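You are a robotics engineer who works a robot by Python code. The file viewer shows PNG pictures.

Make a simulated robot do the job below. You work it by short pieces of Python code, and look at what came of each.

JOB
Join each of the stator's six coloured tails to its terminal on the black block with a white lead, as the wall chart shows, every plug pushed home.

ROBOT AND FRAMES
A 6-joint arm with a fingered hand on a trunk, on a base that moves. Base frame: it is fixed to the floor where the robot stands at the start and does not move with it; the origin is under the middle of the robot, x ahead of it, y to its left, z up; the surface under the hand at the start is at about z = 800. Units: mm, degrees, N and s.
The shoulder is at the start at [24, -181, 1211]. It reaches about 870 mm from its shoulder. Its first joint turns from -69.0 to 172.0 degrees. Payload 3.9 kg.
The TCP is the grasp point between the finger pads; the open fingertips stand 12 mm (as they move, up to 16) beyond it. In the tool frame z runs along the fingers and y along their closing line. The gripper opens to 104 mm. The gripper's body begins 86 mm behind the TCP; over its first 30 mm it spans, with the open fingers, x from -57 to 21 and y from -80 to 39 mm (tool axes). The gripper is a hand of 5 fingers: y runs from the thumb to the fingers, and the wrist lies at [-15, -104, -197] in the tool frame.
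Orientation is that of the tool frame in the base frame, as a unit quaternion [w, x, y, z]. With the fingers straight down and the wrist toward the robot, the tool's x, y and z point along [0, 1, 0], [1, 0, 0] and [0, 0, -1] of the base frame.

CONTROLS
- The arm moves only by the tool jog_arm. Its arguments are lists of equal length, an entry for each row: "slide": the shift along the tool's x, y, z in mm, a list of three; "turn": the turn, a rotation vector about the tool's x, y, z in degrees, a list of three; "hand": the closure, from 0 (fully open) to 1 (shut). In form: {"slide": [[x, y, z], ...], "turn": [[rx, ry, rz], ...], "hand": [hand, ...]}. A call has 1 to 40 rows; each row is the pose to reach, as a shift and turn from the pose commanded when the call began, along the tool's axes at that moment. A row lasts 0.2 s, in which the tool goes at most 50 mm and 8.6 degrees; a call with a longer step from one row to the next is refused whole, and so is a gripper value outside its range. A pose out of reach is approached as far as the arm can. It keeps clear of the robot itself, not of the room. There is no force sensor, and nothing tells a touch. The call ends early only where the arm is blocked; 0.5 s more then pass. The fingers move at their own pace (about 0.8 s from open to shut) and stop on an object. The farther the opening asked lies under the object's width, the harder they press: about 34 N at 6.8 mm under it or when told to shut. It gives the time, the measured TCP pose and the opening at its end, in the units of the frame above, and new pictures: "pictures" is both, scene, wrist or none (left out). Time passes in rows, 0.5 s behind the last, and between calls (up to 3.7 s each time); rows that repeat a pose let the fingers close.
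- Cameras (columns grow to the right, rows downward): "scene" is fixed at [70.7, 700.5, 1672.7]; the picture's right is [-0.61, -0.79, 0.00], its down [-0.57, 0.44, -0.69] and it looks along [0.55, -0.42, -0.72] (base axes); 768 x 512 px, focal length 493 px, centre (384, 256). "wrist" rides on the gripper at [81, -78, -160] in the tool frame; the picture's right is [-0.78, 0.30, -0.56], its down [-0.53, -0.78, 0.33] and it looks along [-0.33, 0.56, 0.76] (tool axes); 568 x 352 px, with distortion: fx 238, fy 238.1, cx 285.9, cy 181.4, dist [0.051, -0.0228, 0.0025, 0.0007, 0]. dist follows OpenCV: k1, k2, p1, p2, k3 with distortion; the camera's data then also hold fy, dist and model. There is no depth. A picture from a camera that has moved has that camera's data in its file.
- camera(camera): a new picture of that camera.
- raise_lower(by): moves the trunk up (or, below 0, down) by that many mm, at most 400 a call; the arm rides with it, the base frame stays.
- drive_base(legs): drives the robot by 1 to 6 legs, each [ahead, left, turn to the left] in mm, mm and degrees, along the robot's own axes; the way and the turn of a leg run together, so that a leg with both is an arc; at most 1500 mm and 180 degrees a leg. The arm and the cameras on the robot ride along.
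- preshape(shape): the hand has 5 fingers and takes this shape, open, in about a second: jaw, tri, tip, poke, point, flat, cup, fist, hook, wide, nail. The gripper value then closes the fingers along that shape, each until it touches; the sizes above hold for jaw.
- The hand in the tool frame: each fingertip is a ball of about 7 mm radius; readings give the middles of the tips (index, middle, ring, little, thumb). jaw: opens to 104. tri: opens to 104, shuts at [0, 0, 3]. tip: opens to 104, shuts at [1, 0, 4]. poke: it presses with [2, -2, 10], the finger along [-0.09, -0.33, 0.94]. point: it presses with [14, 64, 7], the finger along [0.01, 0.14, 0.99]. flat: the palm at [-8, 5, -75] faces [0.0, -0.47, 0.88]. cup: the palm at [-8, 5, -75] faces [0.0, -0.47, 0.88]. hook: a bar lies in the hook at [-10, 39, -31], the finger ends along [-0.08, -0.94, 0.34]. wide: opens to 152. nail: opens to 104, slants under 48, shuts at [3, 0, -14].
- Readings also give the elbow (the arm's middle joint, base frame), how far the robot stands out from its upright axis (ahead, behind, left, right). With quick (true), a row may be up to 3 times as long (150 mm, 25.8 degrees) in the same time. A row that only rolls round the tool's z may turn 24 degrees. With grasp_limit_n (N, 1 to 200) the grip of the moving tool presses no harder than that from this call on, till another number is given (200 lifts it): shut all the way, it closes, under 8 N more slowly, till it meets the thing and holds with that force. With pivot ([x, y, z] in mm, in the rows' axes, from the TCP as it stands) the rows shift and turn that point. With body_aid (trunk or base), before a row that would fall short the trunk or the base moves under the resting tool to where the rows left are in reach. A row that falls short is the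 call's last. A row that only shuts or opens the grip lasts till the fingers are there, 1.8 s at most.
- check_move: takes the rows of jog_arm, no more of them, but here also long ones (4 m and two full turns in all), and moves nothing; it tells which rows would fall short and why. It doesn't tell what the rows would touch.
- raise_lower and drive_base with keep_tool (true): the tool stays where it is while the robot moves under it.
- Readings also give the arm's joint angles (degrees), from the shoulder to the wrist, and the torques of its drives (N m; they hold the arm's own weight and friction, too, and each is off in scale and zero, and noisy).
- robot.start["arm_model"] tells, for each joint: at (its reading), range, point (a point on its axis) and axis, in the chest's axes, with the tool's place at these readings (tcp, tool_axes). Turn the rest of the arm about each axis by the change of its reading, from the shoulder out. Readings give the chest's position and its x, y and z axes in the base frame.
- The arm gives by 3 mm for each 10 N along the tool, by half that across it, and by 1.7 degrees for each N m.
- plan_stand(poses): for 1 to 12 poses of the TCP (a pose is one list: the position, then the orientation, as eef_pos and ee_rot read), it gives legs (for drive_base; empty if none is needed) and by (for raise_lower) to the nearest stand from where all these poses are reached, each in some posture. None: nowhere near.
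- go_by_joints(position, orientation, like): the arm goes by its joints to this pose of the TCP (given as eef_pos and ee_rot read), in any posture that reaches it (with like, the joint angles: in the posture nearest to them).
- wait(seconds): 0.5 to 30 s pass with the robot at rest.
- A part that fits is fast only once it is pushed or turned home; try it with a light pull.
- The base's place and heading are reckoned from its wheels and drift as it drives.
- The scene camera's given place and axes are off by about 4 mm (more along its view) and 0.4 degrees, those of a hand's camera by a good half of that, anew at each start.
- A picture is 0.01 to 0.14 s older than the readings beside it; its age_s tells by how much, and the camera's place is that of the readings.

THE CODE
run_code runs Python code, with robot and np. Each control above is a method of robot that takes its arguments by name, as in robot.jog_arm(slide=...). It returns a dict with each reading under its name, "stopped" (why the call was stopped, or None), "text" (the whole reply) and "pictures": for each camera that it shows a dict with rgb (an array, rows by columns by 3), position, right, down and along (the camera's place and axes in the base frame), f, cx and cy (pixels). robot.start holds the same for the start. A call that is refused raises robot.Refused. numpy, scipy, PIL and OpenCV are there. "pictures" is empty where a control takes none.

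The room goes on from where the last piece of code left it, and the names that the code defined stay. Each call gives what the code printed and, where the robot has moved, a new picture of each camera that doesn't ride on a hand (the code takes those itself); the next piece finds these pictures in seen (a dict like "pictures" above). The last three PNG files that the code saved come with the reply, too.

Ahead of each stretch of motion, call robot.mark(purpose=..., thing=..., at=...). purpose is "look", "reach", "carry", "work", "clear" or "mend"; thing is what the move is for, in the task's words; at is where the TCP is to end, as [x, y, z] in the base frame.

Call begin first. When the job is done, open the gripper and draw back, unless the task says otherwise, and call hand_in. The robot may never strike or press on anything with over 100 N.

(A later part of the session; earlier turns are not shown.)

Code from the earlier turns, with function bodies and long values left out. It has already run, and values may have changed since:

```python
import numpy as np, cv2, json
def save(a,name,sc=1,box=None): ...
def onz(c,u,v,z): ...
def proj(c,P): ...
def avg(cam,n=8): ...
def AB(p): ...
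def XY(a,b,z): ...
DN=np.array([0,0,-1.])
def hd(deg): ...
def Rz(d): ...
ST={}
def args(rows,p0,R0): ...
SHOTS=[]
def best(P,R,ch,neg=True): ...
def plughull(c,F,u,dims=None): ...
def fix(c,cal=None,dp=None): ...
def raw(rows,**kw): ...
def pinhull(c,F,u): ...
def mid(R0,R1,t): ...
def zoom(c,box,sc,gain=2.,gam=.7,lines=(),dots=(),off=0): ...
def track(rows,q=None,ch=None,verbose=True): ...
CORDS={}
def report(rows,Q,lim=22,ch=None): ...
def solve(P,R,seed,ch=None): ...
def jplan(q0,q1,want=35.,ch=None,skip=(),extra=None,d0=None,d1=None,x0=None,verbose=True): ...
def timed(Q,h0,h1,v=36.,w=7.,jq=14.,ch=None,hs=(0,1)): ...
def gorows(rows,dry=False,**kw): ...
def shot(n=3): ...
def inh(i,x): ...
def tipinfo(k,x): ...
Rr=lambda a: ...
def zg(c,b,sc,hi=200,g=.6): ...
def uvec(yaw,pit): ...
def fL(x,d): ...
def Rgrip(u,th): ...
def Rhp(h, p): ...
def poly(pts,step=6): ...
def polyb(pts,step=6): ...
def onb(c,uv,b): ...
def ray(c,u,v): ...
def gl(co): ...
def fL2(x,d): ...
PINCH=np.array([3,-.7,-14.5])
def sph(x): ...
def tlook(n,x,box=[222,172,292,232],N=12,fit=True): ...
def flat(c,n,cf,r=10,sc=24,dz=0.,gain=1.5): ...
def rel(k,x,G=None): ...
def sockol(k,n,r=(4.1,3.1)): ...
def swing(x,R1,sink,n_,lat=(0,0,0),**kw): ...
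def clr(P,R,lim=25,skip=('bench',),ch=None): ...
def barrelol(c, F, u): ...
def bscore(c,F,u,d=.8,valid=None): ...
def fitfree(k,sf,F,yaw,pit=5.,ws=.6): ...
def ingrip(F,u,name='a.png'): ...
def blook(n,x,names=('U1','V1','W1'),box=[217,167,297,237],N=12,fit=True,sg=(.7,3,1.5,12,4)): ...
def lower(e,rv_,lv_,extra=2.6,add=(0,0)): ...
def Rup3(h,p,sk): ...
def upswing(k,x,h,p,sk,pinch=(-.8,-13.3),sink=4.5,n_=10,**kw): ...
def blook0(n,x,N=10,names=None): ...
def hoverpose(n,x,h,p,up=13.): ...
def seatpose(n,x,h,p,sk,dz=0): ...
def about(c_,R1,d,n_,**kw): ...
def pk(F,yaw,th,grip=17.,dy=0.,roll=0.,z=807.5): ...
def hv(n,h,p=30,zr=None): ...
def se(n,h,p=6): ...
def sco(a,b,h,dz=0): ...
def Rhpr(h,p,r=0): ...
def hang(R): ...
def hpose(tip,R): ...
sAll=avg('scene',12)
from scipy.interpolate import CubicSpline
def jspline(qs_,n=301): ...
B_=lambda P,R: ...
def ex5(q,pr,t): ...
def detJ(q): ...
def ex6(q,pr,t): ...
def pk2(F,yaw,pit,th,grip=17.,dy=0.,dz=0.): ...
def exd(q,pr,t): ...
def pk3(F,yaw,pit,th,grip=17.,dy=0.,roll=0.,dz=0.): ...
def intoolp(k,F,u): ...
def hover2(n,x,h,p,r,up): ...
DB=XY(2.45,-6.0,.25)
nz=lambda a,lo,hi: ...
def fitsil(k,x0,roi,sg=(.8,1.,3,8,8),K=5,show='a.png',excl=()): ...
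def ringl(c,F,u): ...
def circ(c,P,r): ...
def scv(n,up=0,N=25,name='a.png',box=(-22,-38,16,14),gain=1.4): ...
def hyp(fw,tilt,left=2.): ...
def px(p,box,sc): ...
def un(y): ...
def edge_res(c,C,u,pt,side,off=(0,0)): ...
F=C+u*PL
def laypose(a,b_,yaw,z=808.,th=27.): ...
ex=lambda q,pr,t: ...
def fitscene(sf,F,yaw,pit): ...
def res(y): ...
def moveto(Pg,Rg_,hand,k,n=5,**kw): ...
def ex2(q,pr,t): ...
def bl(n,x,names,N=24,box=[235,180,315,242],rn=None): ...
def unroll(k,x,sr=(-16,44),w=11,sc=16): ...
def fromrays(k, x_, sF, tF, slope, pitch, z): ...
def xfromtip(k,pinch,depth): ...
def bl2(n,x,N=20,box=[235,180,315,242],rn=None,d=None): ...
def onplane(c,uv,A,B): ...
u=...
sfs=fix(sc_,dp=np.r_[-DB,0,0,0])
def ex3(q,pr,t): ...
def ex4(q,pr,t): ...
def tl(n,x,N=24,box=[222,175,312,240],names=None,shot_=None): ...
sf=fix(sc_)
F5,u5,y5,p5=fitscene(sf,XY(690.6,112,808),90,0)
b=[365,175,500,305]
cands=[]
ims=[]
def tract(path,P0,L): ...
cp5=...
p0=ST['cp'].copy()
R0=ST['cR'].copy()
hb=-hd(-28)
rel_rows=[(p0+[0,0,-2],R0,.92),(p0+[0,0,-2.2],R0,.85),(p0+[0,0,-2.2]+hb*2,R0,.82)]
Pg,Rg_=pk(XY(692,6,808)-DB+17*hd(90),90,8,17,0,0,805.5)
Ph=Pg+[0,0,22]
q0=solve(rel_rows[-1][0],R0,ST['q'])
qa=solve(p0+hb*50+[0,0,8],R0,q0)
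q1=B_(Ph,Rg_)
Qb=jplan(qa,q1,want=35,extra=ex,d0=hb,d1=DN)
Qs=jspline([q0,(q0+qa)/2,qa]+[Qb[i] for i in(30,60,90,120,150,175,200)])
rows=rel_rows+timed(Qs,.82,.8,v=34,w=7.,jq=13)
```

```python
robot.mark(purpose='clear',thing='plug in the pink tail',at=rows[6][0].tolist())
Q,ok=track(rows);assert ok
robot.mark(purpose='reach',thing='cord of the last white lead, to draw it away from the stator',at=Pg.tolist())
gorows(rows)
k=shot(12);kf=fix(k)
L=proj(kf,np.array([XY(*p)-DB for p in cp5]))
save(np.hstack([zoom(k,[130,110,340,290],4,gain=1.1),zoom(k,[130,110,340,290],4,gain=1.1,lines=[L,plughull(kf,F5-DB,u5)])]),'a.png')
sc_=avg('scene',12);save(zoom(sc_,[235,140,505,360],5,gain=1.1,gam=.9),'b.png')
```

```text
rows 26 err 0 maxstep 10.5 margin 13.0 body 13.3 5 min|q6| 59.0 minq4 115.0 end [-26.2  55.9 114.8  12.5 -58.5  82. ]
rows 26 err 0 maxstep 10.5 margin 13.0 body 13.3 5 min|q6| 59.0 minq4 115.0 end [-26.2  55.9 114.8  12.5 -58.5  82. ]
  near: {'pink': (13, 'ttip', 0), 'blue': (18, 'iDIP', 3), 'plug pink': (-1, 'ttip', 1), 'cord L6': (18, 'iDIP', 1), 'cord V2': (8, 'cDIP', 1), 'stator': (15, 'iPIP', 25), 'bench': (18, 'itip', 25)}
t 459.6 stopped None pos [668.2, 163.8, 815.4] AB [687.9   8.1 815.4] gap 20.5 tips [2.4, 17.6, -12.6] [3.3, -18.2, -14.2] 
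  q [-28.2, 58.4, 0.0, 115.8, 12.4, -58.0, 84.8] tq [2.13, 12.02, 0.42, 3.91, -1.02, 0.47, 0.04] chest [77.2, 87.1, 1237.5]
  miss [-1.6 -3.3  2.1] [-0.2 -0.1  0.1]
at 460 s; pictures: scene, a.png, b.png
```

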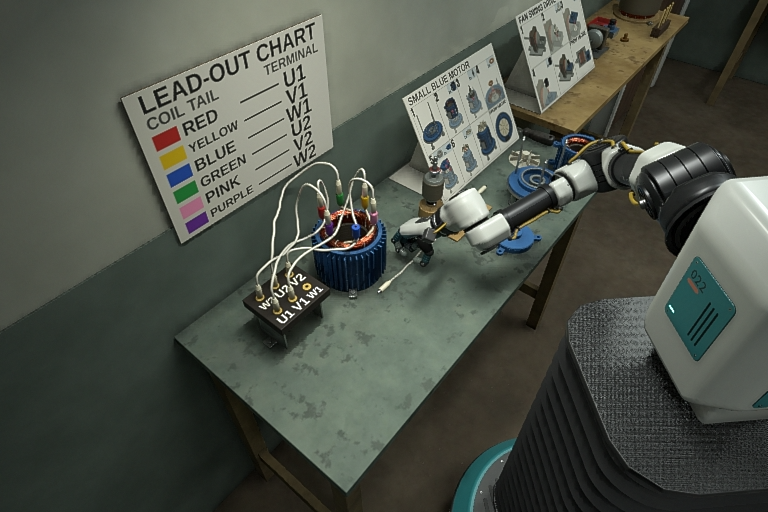

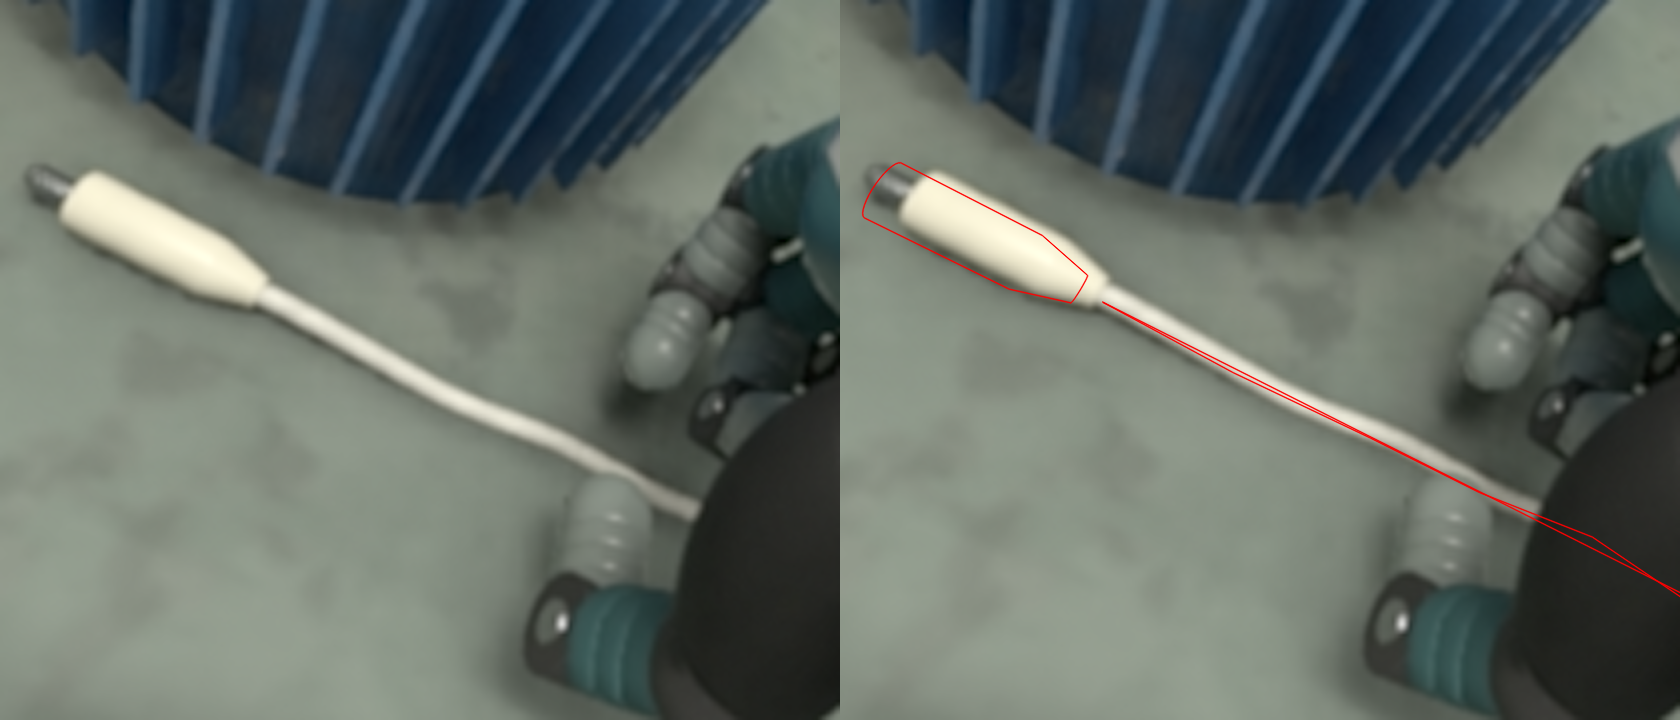

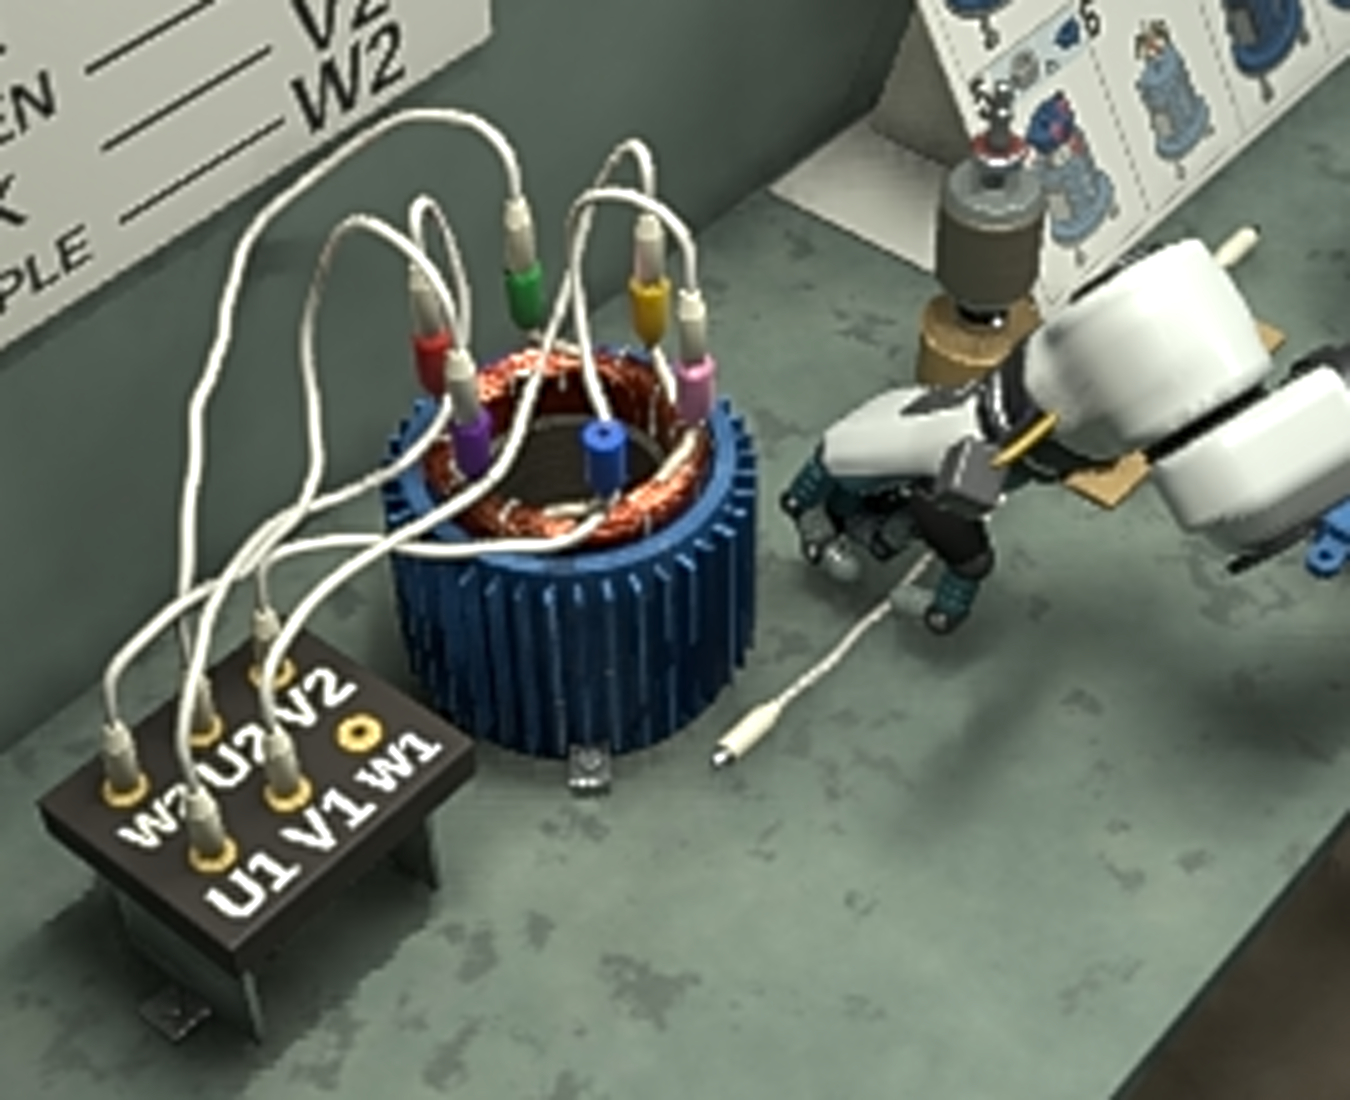

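```python
cw=np.array([AB(onz(kf,*px(p,[130,110],4),804.6)) for p in[(290,305),(440,392),(550,437),(620,472),(690,512)]]);print(cw.round(1))
a0=np.interp(11,cw[::-1,1],cw[::-1,0])
Pg,Rg_=pk(XY(a0,11,808)+17*hd(90),90,8,17,0,0,805.3)
robot.mark(purpose='reach',thing='cord of the last white lead',at=Pg.tolist())
moveto(Pg,Rg_,.8,k,n=4)
raw([(ST['cp'],None,1.)],grasp_limit_n=5)
k=shot(12);save(zoom(k,[130,110,340,290],7,gain=1.2),'a.png')
```

```text
[[691.1  76.3 804.6]
 [689.3  42.4 804.6]
 [691.7  17.3 804.6]
 [692.1  -0.1 804.6]
 [691.4 -18.5 804.6]]
rows 4 err 0 maxstep 5.6 margin 30.0 body 44.1 3 min|q6| 59.0 minq4 110.0 end [-21.1  47.1 110.1  10.4 -58.6  73.5]
  near: {'bench': (-7, 'itip', 3)}
t 460.7 stopped None pos [672.0, 168.9, 793.0] AB [692.8  12.2 793. ] gap 21.5 tips [2.5, 18.0, -13.9] [2.8, -18.0, -16.1] 
  q [-22.4, 48.9, 0.0, 111.3, 10.4, -58.5, 75.3] tq [1.86, 10.33, 0.77, 3.83, -0.5, 0.48, -0.12] chest [75.3, 86.2, 1236.4]
  miss [-1.6 -1.1  4.5] [-0.1 -0.2  0.2]
F [ 1.  -1.4  2.7]
t 461.4 stopped None pos [671.7, 170.6, 792.2] AB [692.9  13.9 792.2] gap 8.7 tips [4.2, 9.3, -13.8] [2.4, -12.8, -15.0] 
  q [-22.3, 48.8, 0.0, 111.2, 10.5, -58.5, 75.1] tq [1.52, 10.04, 0.88, 3.37, -0.59, 0.26, -0.11] chest [75.2, 86.3, 1236.3]
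  miss [-1.9  0.6  3.7] [-0.1 -0.2  0.2]
at 461 s; pictures: scene, a.png
```

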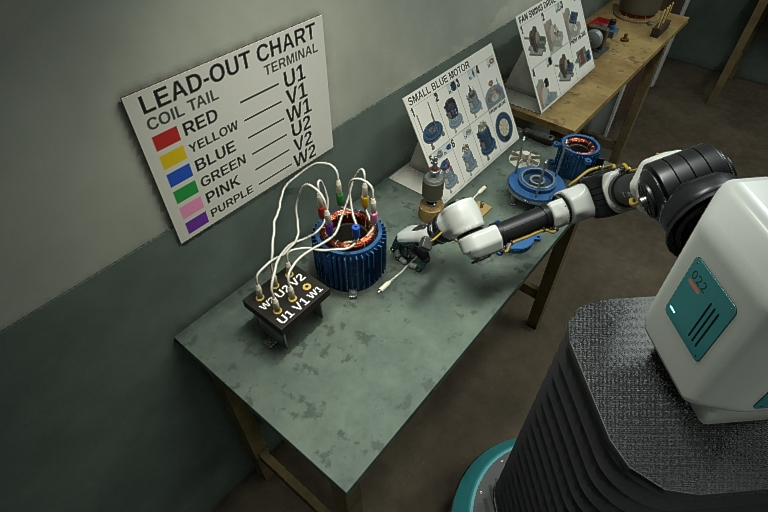

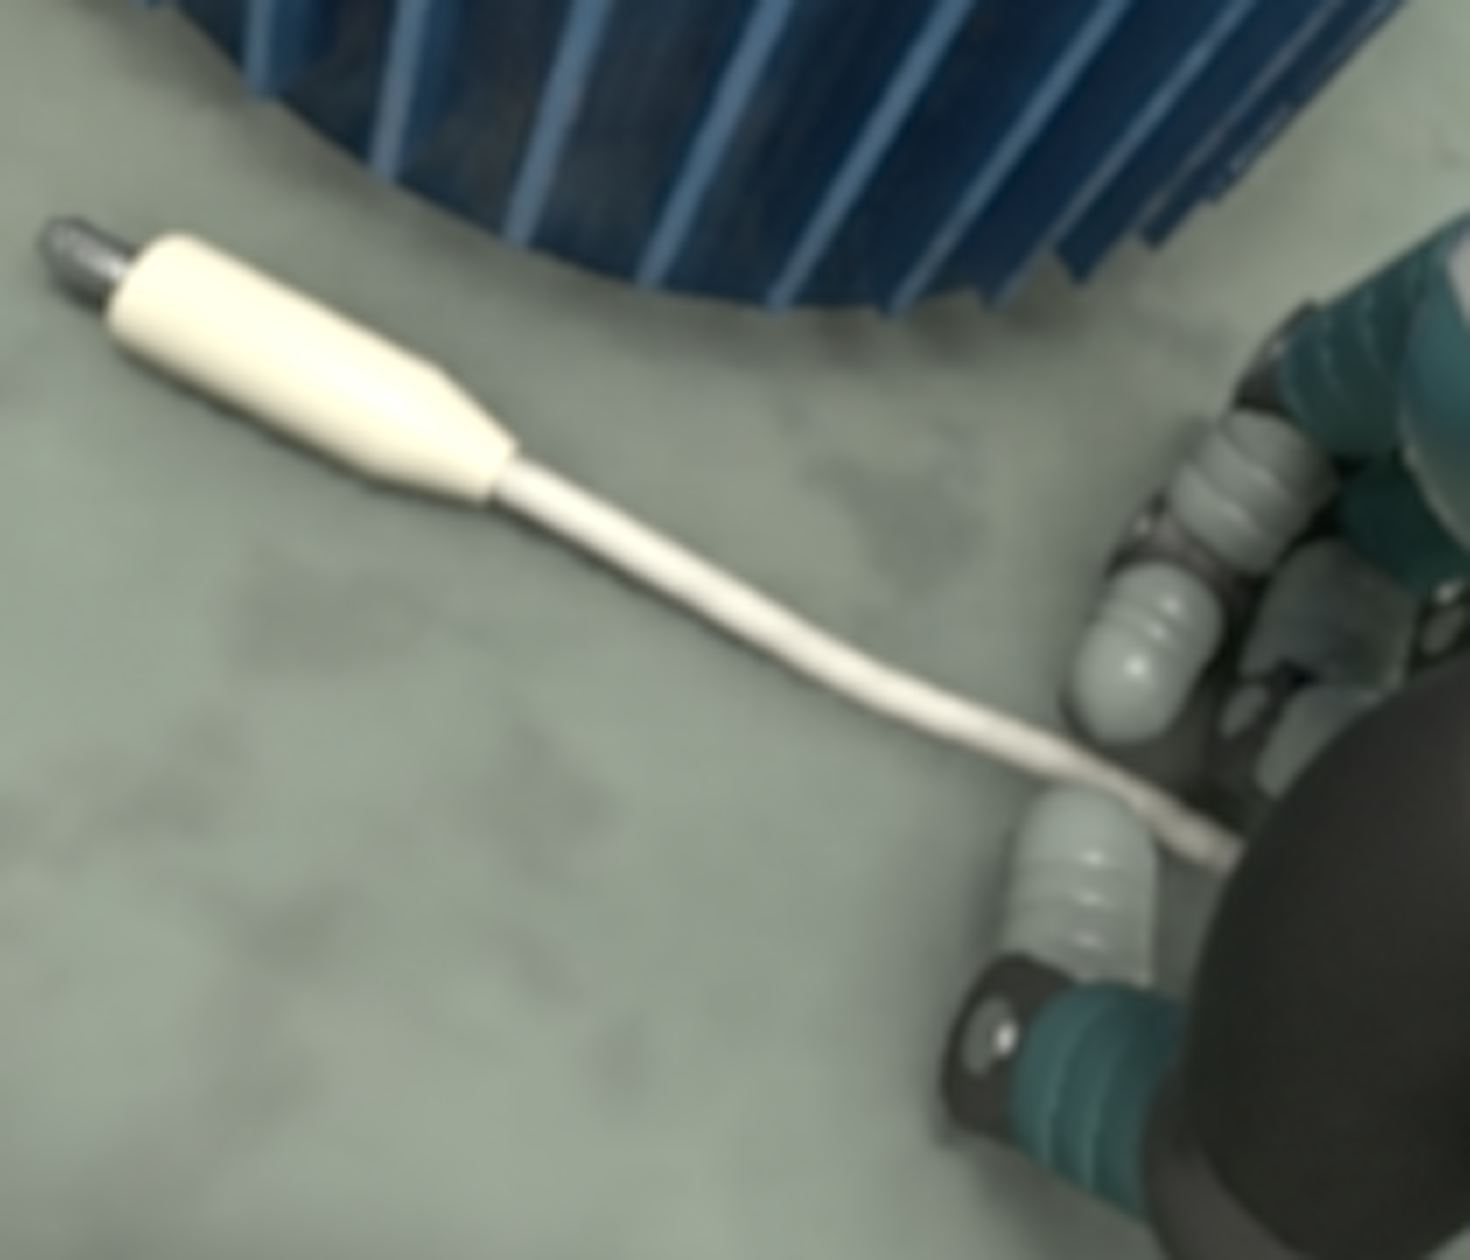

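```python
p0=ST['cp'].copy();R0=ST['cR'].copy()
path=np.array([(0,0),(-14,-.5),(-40,-5),(-66,-17),(-86,-37),(-96,-58)],float)
s_=np.r_[0,np.cumsum(np.linalg.norm(np.diff(path,axis=0),axis=1))];cs=CubicSpline(s_,path);n=11
tt=[(.5-.5*np.cos(np.pi*(i+1)/n))*.7+.3*(i+1)/n for i in range(n)]
rows=[(p0+XY(*cs(t*s_[-1]),0)+[0,0,1.1],Rz(6*t)@R0,1.) for t in tt]
robot.mark(purpose='work',thing='last white lead, drawn away from the stator',at=rows[-1][0].tolist())
Q,ok=track(rows);report(rows,Q,lim=25);assert ok
raw(rows[:4],grasp_limit_n=8)
k=shot(8);save(zoom(k,[130,110,340,290],6,gain=1.2),'a.png');print(AB(k['p']-k['cp']))
```

```text
rows 11 err 56.5 maxstep 12.9 margin 12.0 body 44.7 0 min|q6| 39.0 minq4 111.0 end [-54.   63.3 121.2  -7.6 -39.3 104.9]
  near: {'bench': (-6, 'itip', 10), 'stator': (14, 'iPIP', 0)}
Traceback (most recent call last):
  File "code433", line 7, in <module>
    Q,ok=track(rows);report(rows,Q,lim=25);assert ok
                                                  ^^
AssertionError
at 461 s; pictures: none, as the robot has not moved
```

```python
for r_,q in zip(rows,Q):print(AB(r_[0]).round(0),q,round(detJ(q),2))
for a,b_ in((625,-10),(610,-25),(600,-40),(630,-35)):
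    o=[]
    for yaw in(60,75,90):
      for th in(-8,8,22):
        P,R=pk(XY(a,b_,808)+17*hd(yaw),yaw,th,17,0,0,806);s,q=best(P,R,ST['ch']);o.append((yaw,th,s,None if q is None else round(float(detJ(q)),2)))
    print(a,b_,o)
```

```text
[690.  13. 790.] [-21.8  47.7 110.9  10.4 -58.6  74.1] -0.41
[681.  12. 790.] [-23.5  48.1 112.3   9.6 -58.4  75.3] -0.39
[670.  11. 790.] [-26.   48.9 114.    8.5 -57.9  77.2] -0.35
[657.   9. 790.] [-29.4  50.2 116.    7.1 -56.9  79.9] -0.31
[643.   4. 790.] [-33.7  52.7 118.    5.2 -55.3  84.1] -0.25
[630.  -3. 790.] [-39.4  56.8 119.5   2.4 -52.7  90.7] -0.18
[618. -13. 790.] [-47.8  65.1 120.1  -2.5 -48.8 103.6] -0.08
[609. -23. 790.] [-50.2  65.  120.7  -4.7 -47.8 104.9] -0.08
[603. -33. 790.] [-52.2  64.4 121.2  -5.7 -43.4 104.9] -0.07
[600. -40. 790.] [-53.3  63.8 121.3  -6.8 -40.9 104.9] -0.07
[599. -45. 790.] [-54.   63.3 121.2  -7.6 -39.3 104.9] -0.07
625 -10 [(60, -8, 15, -0.7), (60, 8, 24, -0.49), (60, 22, 23, -0.36), (75, -8, 25, -0.57), (75, 8, 22, -0.34), (75, 22, 21, -0.17), (90, -8, 23, -0.44), (90, 8, 23, -0.15), (90, 22, -99, None)]
610 -25 [(60, -8, 15, -0.61), (60, 8, 21, -0.41), (60, 22, 21, -0.29), (75, -8, 23, -0.49), (75, 8, 20, -0.25), (75, 22, 9, -0.05), (90, -8, 21, -0.35), (90, 8, -99, None), (90, 22, -99, None)]
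600 -40 [(60, -8, 16, -0.53), (60, 8, 19, -0.33), (60, 22, 19, -0.22), (75, -8, 21, -0.41), (75, 8, 19, -0.14), (75, 22, -99, None), (90, -8, 19, -0.26), (90, 8, -99, None), (90, 22, -99, None)]
630 -35 [(60, -8, 17, -0.6), (60, 8, 23, -0.38), (60, 22, 24, -0.25), (75, -8, 25, -0.47), (75, 8, 23, -0.19), (75, 22, -99, None), (90, -8, 23, -0.32), (90, 8, -99, None), (90, 22, -99, None)]
at 461 s; pictures: none, as the robot has not moved
```

```python
G0=p0+R0@PINCH;R1=Rgrip(hd(72),4)
rows=[]
for t in tt:
    R=mid(R0,R1,t);rows.append((G0+XY(*cs(t*s_[-1]),0)+[0,0,1.1]-R@PINCH,R,1.))
robot.mark(purpose='work',thing='last white lead, drawn away from the stator',at=rows[-1][0].tolist())
Q,ok=track(rows);report(rows,Q,lim=25);print([round(float(detJ(q)),2) for q in Q]);assert ok
tx=robot.check_move(**args(rows,p0,R0))['text'];assert 'would fall short:' not in tx
raw(rows[:4],grasp_limit_n=8)
k=shot(8);save(zoom(k,[130,110,340,290],6,gain=1.2),'a.png');print(AB(k['p']-k['cp']))
```

```text
rows 11 err 0 maxstep 3.7 margin 19.0 body 38.9 5 min|q6| 60.0 minq4 111.0 end [-39.7  48.4 124.9  -3.4 -74.1 100.7]
  near: {'bench': (-6, 'itip', 10), 'stator': (15, 'iPIP', 0)}
[-0.42, -0.42, -0.41, -0.4, -0.39, -0.37, -0.34, -0.31, -0.28, -0.26, -0.24]
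t 462.8 stopped None pos [636.9, 156.2, 793.8] AB [655.7   7.8 793.8] gap 0.1 tips [8.2, 3.8, -12.8] [3.7, -9.7, -15.3] 
  q [-26.3, 45.4, 0.0, 117.4, 3.7, -65.7, 81.7] tq [1.18, 9.23, 0.51, 3.72, -0.73, -0.12, -0.15] chest [75.3, 86.4, 1236.3]
  miss [-1.1 -0.7  4.2] [ 0.2 -0.2  0.2]
[-1.2 -0.4  3.8]
at 463 s; pictures: scene, a.png
```

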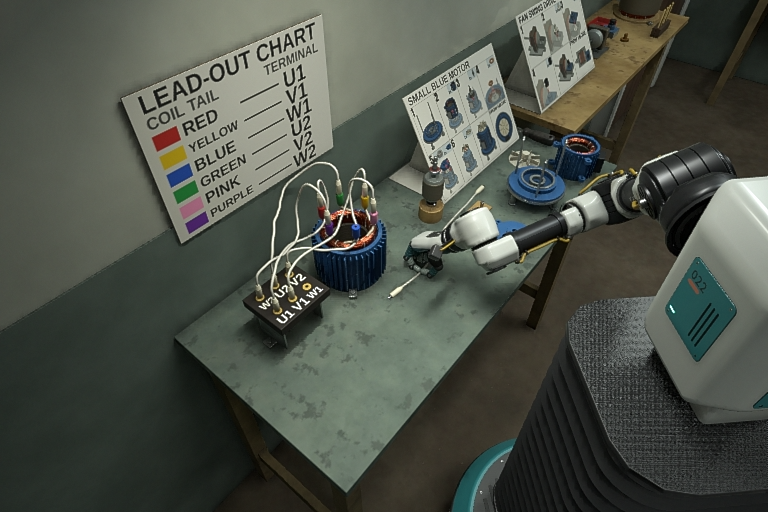

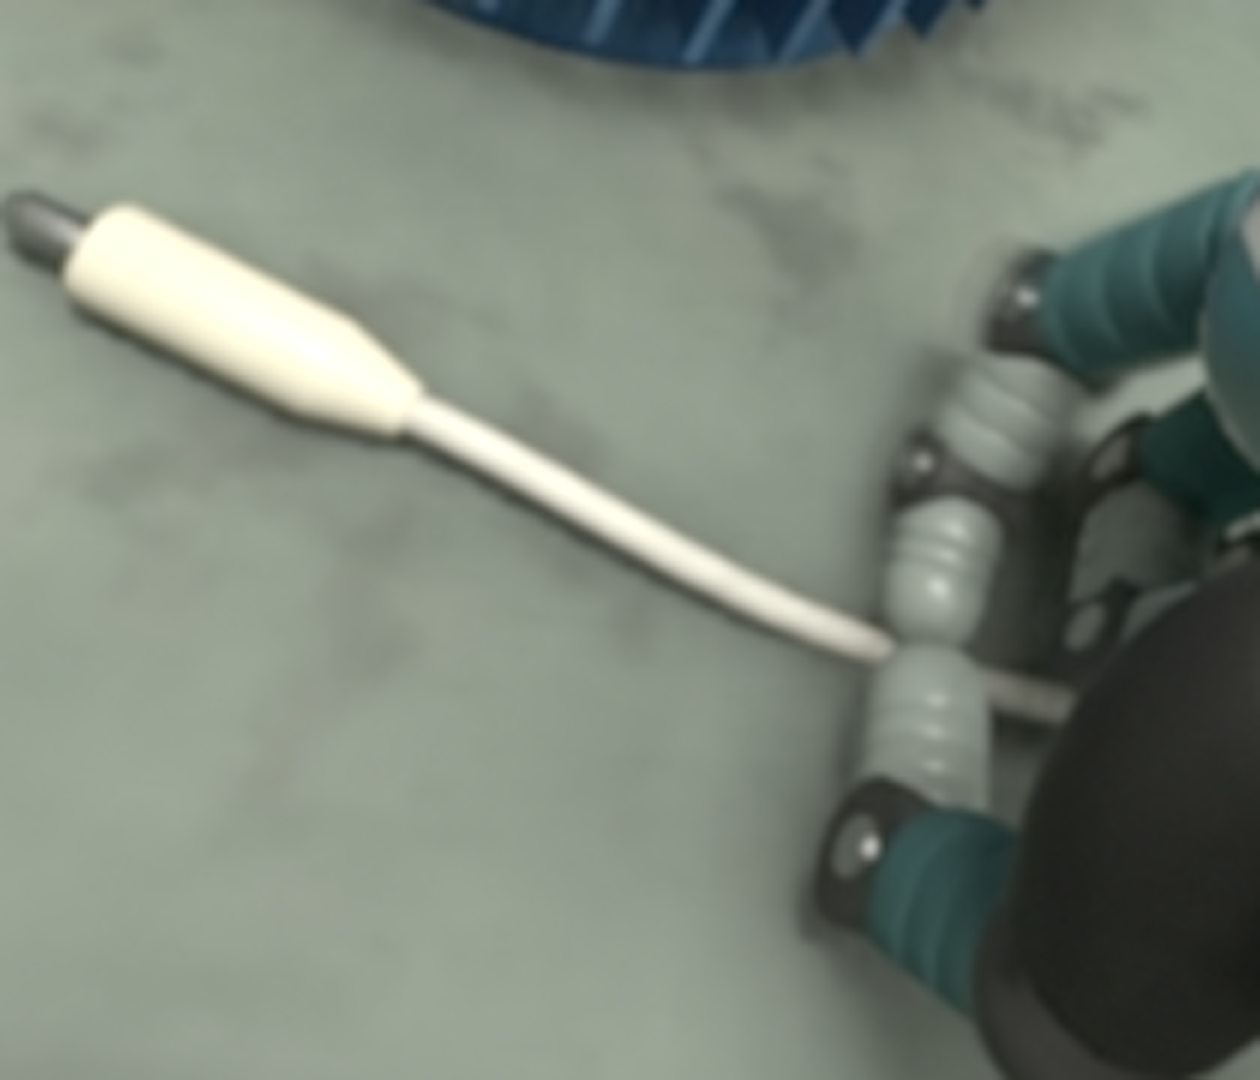

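```python
kf=fix(k);Fw=onz(kf,*px((95,245),[130,110],6),807.8);Rw=onz(kf,*px((415,412),[130,110],6),807.8);d=AB(Fw-Rw);yw=np.degrees(np.arctan2(d[1],d[0]));print(AB(Fw),yw,np.linalg.norm(d))
for da in(0,-10,-20,-30):
    P,R=pk(Fw+DB+XY(da,da*.3,0),yw,12,18,0,0,806);print(da,clr(P,R,lim=25,skip=('bench',)))
sc_=avg('scene',12);save(np.hstack([zoom(sc_,[410,160,510,260],9,gain=1.1),zoom(sAll,[410,160,510,260],9,gain=1.1)]),'b.png')
```

```text
[660.9 115.1 807.8] 84.76464904788226 36.04882876730555
0 (31, {'stator': (-6, 'iPIP')})
-10 (30, {'stator': (4, 'iPIP')})
-20 (28, {'stator': (15, 'iPIP')})
-30 (26, {})
at 463 s; pictures: b.png
```

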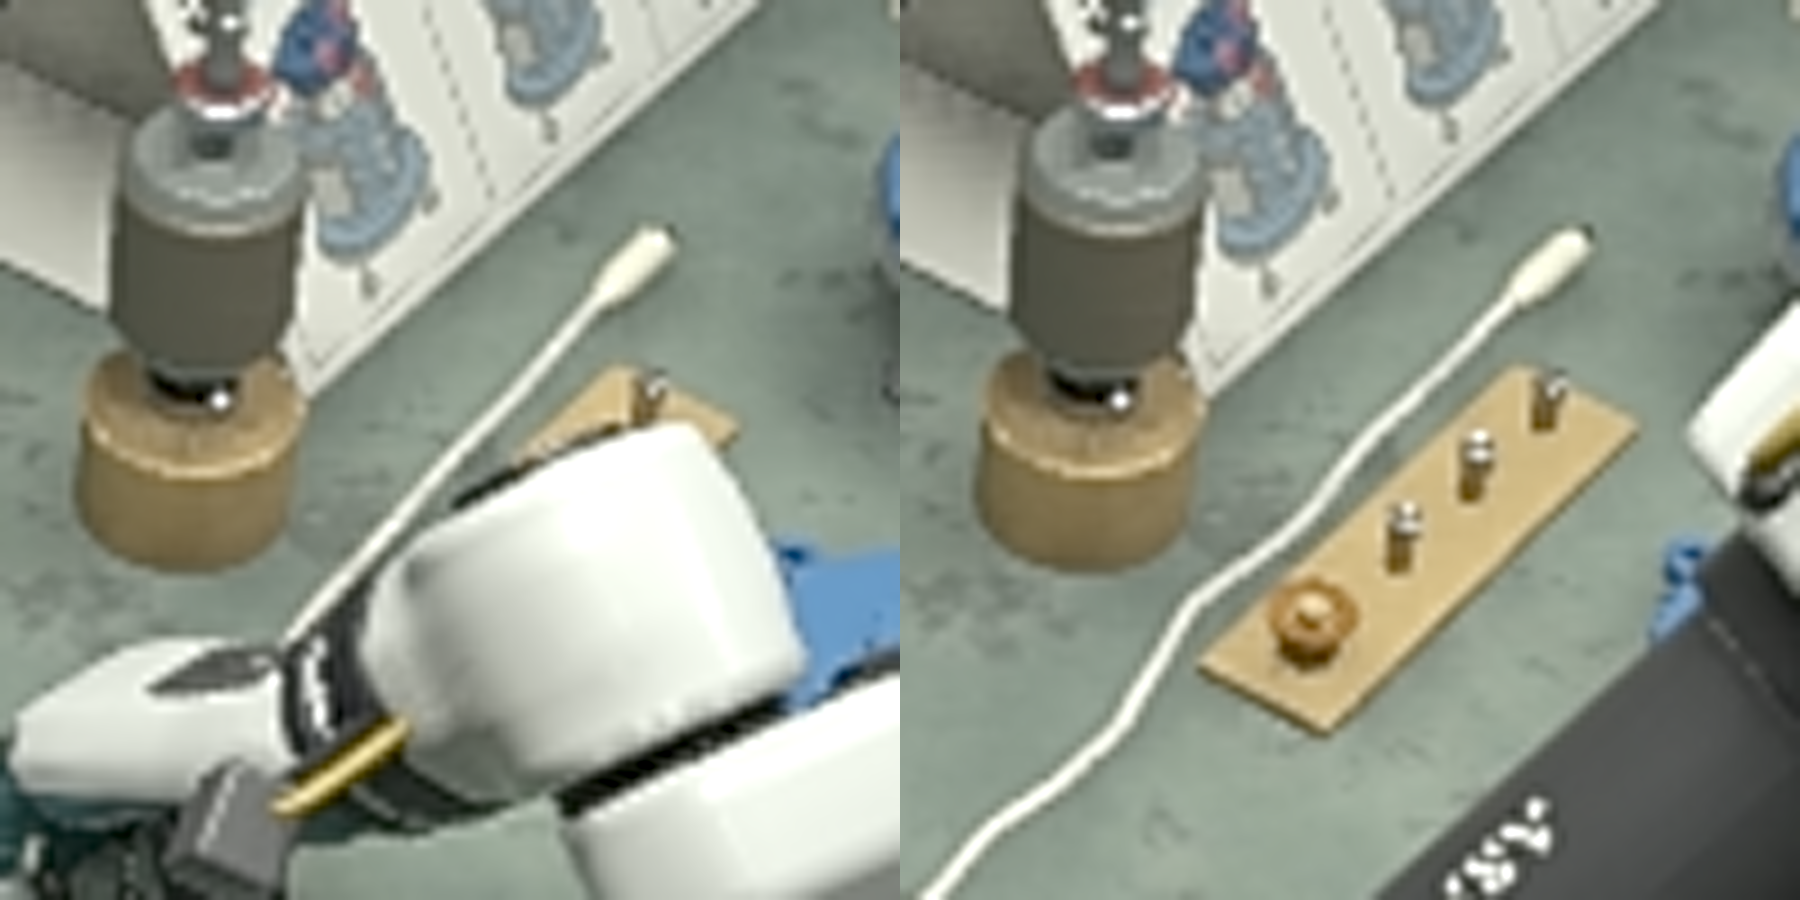

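```python
import inspect
print(len(rows))
for r_ in rows: print(np.round(AB(r_[0]),1), round(r_[0][2],1), r_[2])
print(AB(ST['cp']),ST['cp'],ST['q'])
```

```text
11
[689.6  12.8 789.6] 789.6 1.0
[681.3  12.3 789.6] 789.6 1.0
[670.1  11.  789.6] 789.6 1.0
[656.9   8.2 789.6] 789.6 1.0
[642.8   3.2 789.6] 789.6 1.0
[629.2  -4.2 789.6] 789.6 1.0
[617.6 -13.7 789.6] 789.6 1.0
[608.8 -24.1 789.6] 789.6 1.0
[602.9 -33.8 789.6] 789.6 1.0
[599.6 -41.5 789.7] 789.7 1.0
[598.  -46.3 789.7] 789.7 1.0
[656.9   8.2 789.6] [638.  156.9 789.6] [-26.3  45.4 117.4   3.7 -65.7  81.7]
at 463 s; pictures: none, as the robot has not moved
```

```python
sc_=robot.camera(camera='scene')['pictures']['scene']
wr_=robot.camera(camera='wrist')['pictures']['wrist']
from PIL import Image
Image.fromarray(sc_['rgb']).resize((1536,1024),Image.LANCZOS).save('s.png')
Image.fromarray(wr_['rgb']).resize((1136,704),Image.LANCZOS).save('w.png')
```

```text
at 463 s; pictures: s.png, w.png
```

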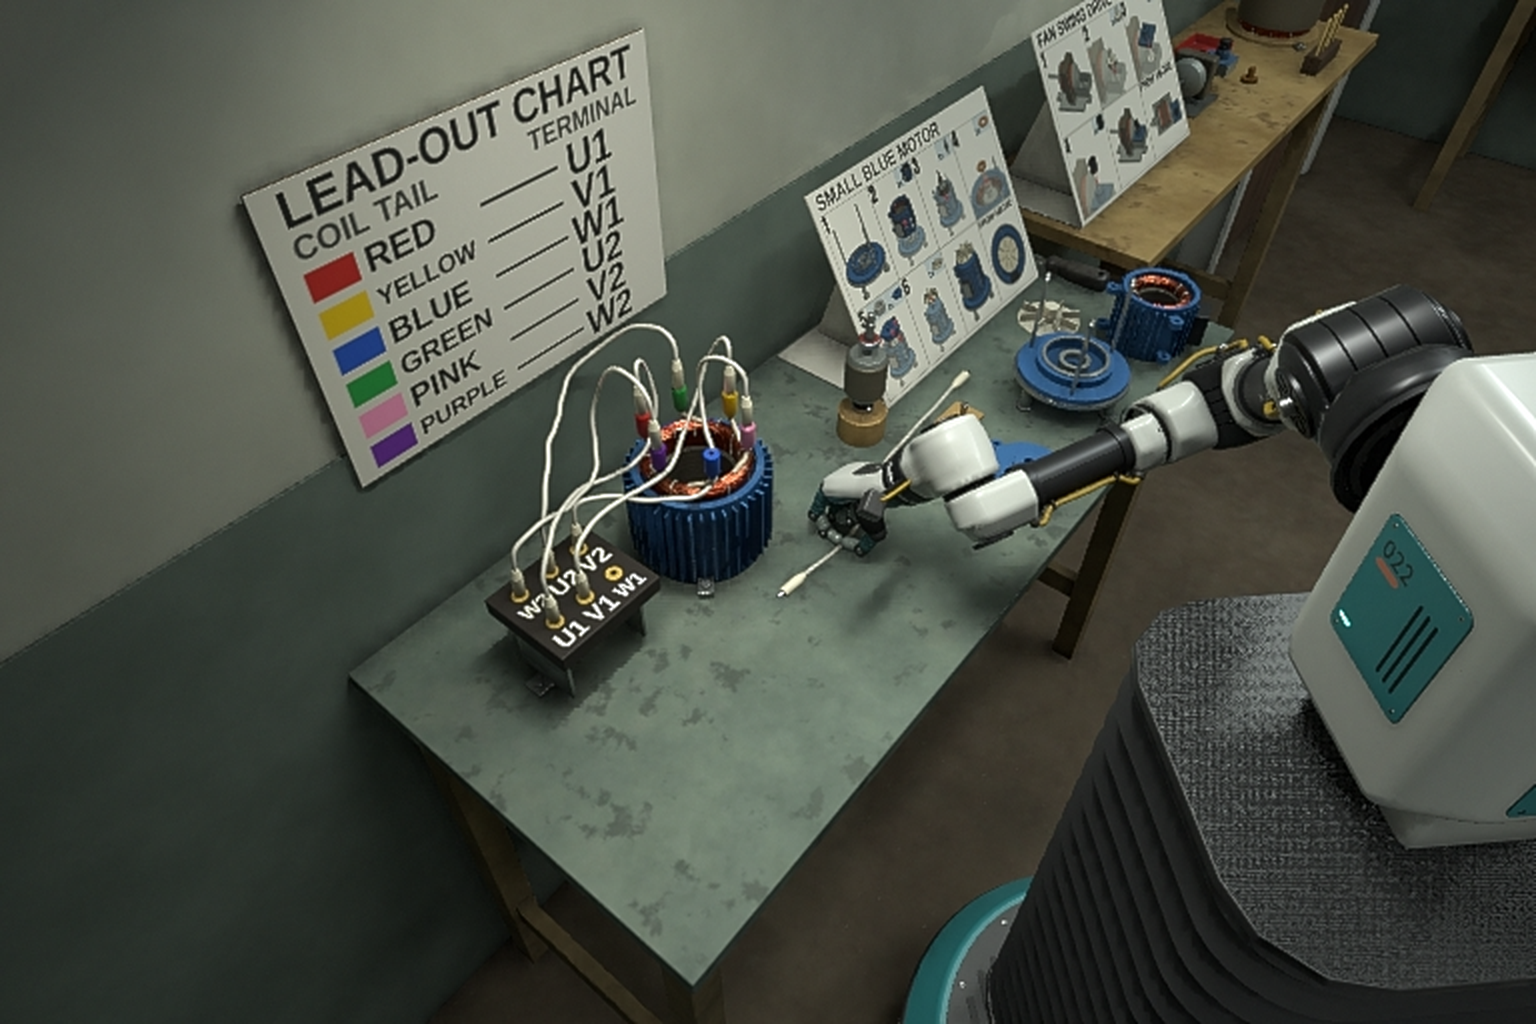

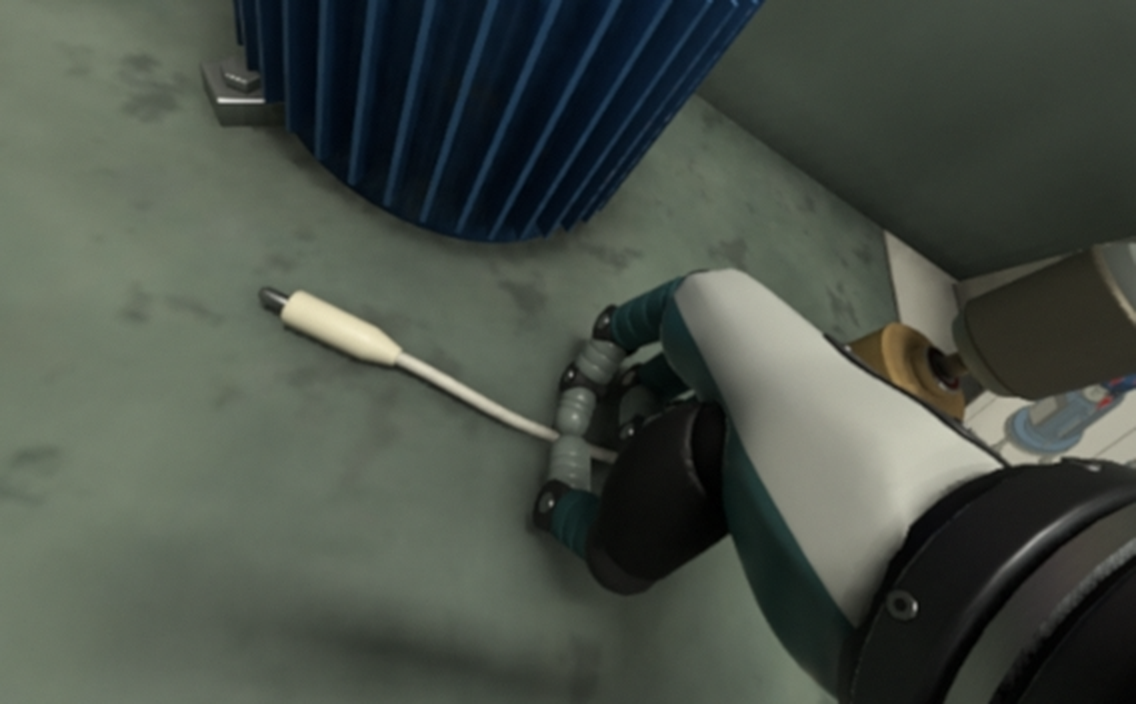

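```python
rr=rows[4:6]
pe,Re,_=rr[-1]
rr=[rows[4],(pe,Re,1.0),(pe+[0,0,3.],Re,.9),(pe+[0,0,8],Re,.8),(pe+[0,0,20],Re,.8),(pe+[0,0,32],Re,.8)]
Q,ok=track(rr);report(rr,Q,lim=20)
robot.mark(purpose='work',thing='last white lead: draw its left plug clear of the stator by the cord',at=[float(v) for v in pe])
raw(rr[:2])
robot.mark(purpose='clear',thing='last white lead',at=[float(v) for v in rr[-1][0]])
raw(rr[2:])
k=shot(6);sc_=avg('scene',6)
save(k['rgb'],'w.png',2)
save(zoom(sc_,[340,160,520,330],7,gain=1.3),'s.png')
```

```text
rows 6 err 0 maxstep 5.0 margin 18.0 body 38.9 1 min|q6| 69.0 minq4 118.0 end [-33.   52.9 125.9   3.8 -73.1  93.9]
  near: {'bench': (-6, 'itip', 1)}
t 464.1 stopped None pos [612.1, 137.8, 792.6] AB [627.4  -4.5 792.6] gap 0.1 tips [4.7, 3.3, -13.3] [2.9, -8.9, -15.6] 
  q [-30.1, 43.0, 0.0, 121.5, -1.3, -70.5, 86.2] tq [-0.51, 7.99, 0.78, 3.44, -0.42, -0.18, -0.15] chest [74.7, 86.5, 1238.1]
  miss [-1.7 -0.7  3. ] [ 0.1 -0.4  0.2]
t 466.2 stopped None pos [614.1, 136.3, 821.4] AB [629.   -6.4 821.4] gap 20.7 tips [2.2, 18.2, -12.5] [2.3, -18.0, -15.4] 
  q [-35.0, 54.8, 0.0, 126.5, 3.3, -72.3, 96.3] tq [0.52, 9.75, 0.39, 4.85, -1.06, 0.28, 0.02] chest [75.4, 86.7, 1236.5]
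  miss [ 0.3 -2.2 -0.2] [ 0.  -0.3  0.3]
at 466 s; pictures: scene, w.png, s.png
```

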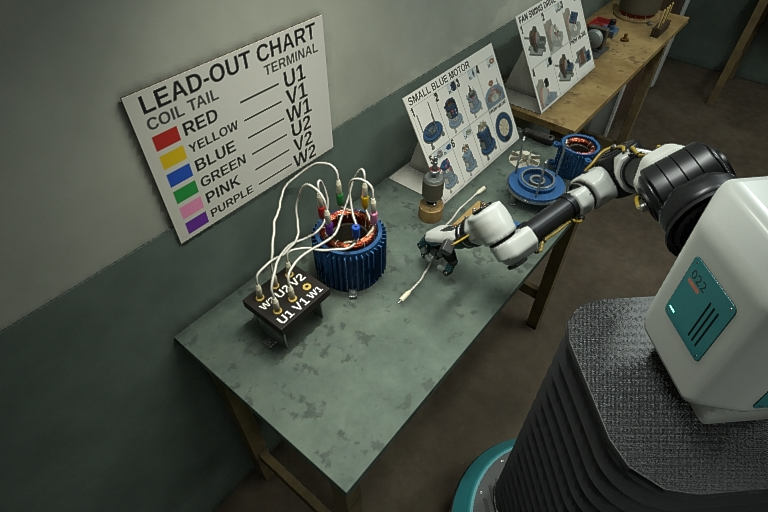

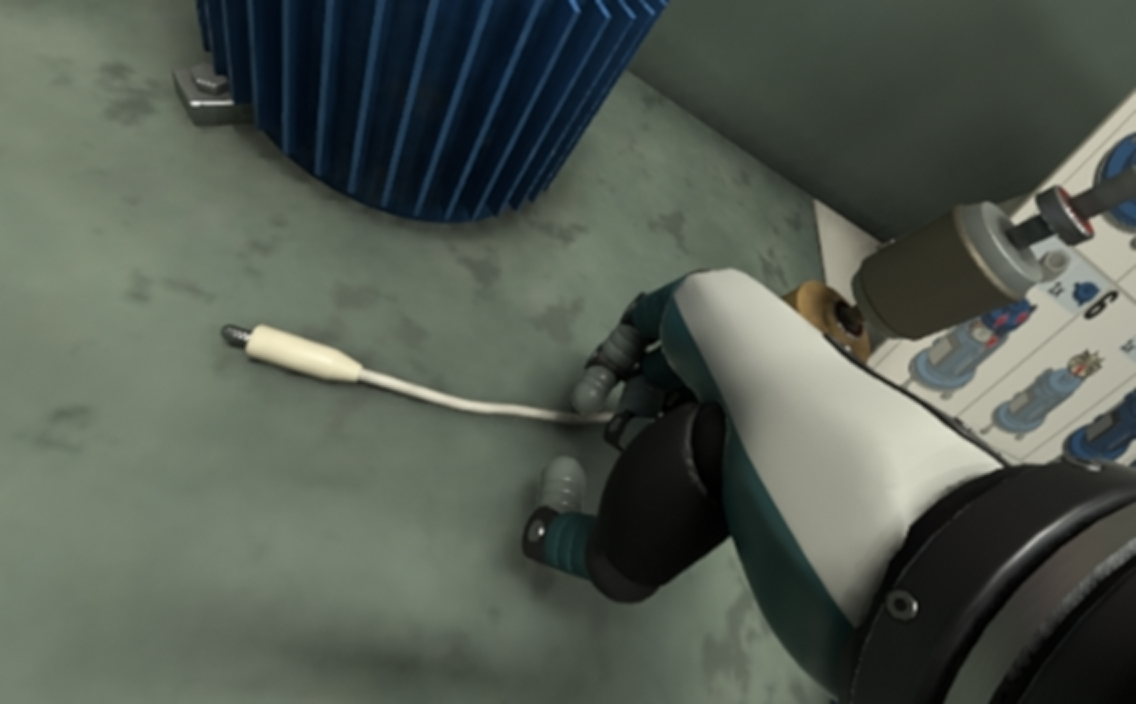

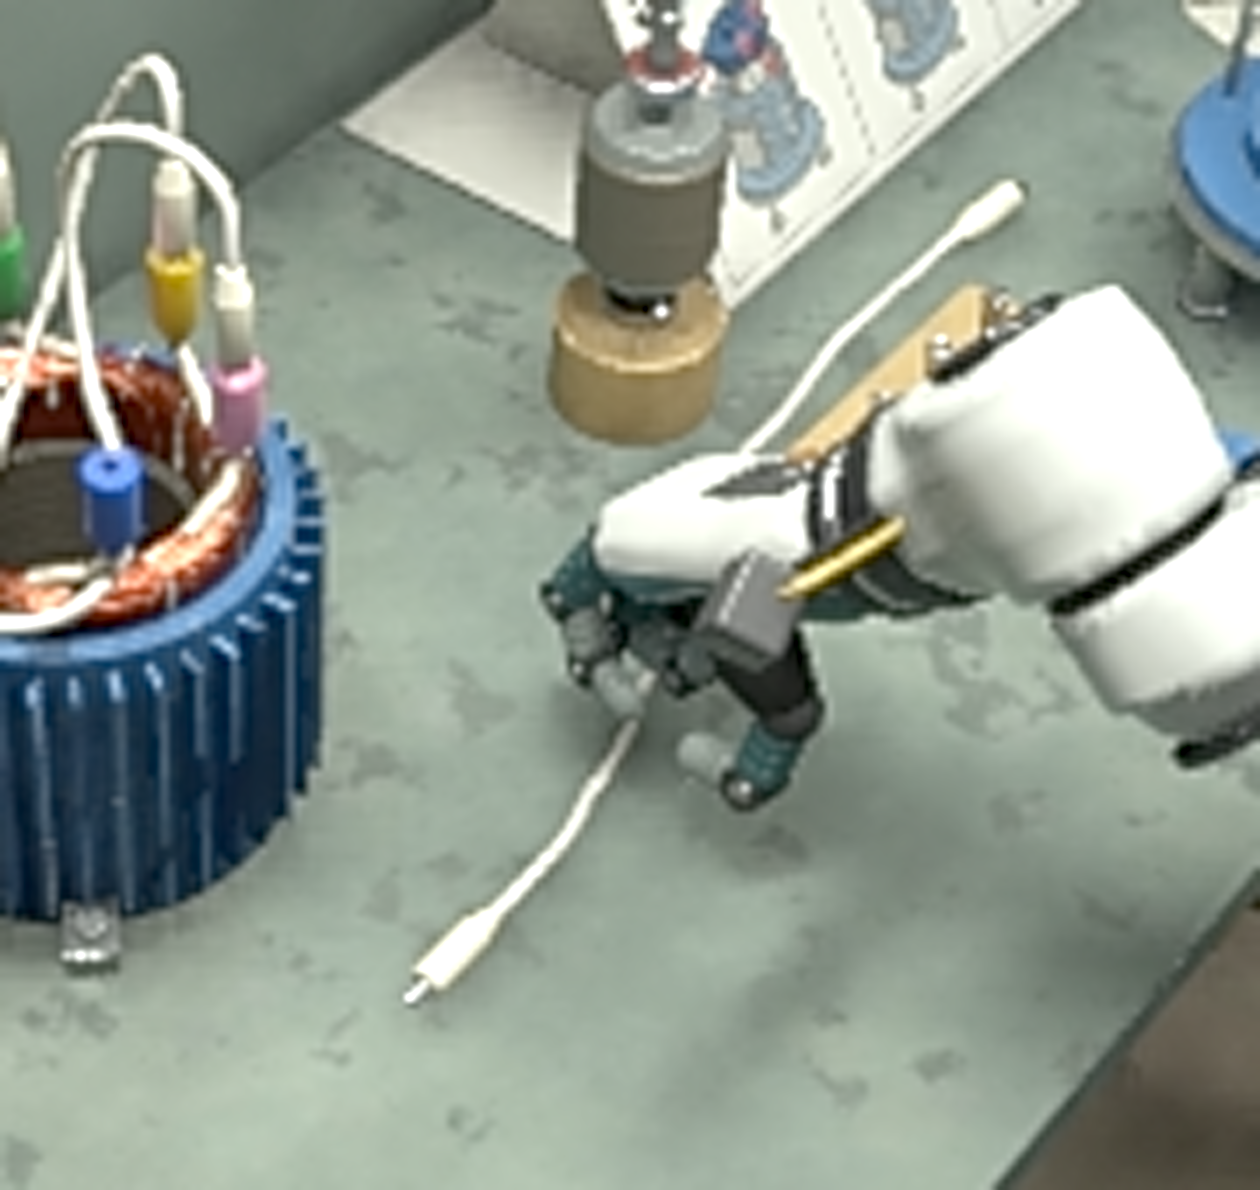

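```python
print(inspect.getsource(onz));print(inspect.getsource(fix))
kf=fix(k)
f0=onz(kf,px([250,340],[0,0],2),808);t0_=onz(kf,px([360,375],[0,0],2),807)
print(AB(f0),AB(t0_),np.linalg.norm(f0-t0_))
d=AB(f0)-AB(t0_);yw=np.degrees(np.arctan2(d[1],d[0]))
sfs=fix(sc_,dp=np.r_[-DB,0,0,0])
F,u,yaw,pit=fitfree(k,sfs,f0,yw,3.)
save(np.vstack([zoom(k,[100,145,220,205],9,gain=1.1,lines=[plughull(kf,F,u),pinhull(kf,F,u)]),zoom(sc_,[385,280,425,310],27,gain=1.,lines=[plughull(sfs,F,u),pinhull(sfs,F,u)])]),'a.png')
for th in (6,10,14):
    for dy in (0,):
        P,R=pk(F,yaw,th,18,dy,0,805.5);print(th,dy,clr(P,R,lim=40))
```

```text
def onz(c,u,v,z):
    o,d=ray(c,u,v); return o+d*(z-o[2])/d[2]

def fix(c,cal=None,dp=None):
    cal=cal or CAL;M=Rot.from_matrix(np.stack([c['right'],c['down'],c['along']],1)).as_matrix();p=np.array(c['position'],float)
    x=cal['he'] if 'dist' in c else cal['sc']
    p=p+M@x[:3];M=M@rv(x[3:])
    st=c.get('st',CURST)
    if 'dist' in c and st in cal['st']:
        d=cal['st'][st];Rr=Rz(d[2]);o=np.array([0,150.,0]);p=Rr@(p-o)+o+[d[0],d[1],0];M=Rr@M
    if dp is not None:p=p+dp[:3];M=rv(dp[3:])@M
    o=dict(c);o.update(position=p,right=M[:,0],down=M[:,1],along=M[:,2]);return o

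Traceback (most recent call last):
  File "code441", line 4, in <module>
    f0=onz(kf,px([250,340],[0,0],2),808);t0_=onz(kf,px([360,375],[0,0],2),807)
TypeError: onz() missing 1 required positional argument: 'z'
at 466 s; pictures: none, as the robot has not moved
```

```python
f0=onz(kf,*px([250,340],[0,0],2),808);t0_=onz(kf,*px([360,375],[0,0],2),807)
print(AB(f0),AB(t0_),np.linalg.norm(f0-t0_))
d=AB(f0)-AB(t0_);yw=np.degrees(np.arctan2(d[1],d[0]))
sfs=fix(sc_,dp=np.r_[-DB,0,0,0])
F,u,yaw,pit=fitfree(k,sfs,f0,yw,3.)
save(np.vstack([zoom(k,[100,145,220,205],9,gain=1.1,lines=[plughull(kf,F,u),pinhull(kf,F,u)]),zoom(sc_,[385,280,425,310],27,gain=1.,lines=[plughull(sfs,F,u),pinhull(sfs,F,u)])]),'a.png')
for th in (6,10,14):
    for dy in (0,):
        P,R=pk(F,yaw,th,18,dy,0,805.5);print(th,dy,clr(P+DB,R,lim=40))
```

```text
[636.1 111.2 808. ] [637.2  74.9 807. ] 36.28970515873645
F [637.2 110.8 807. ] yaw 90.8 pitch 0.0 scene shift [-2.5  3.2] 128.3
6 0 (28, {'stator': (14, 'iPIP')})
10 0 (28, {'stator': (15, 'iPIP')})
14 0 (27, {'stator': (15, 'iPIP')})
at 466 s; pictures: a.png
```

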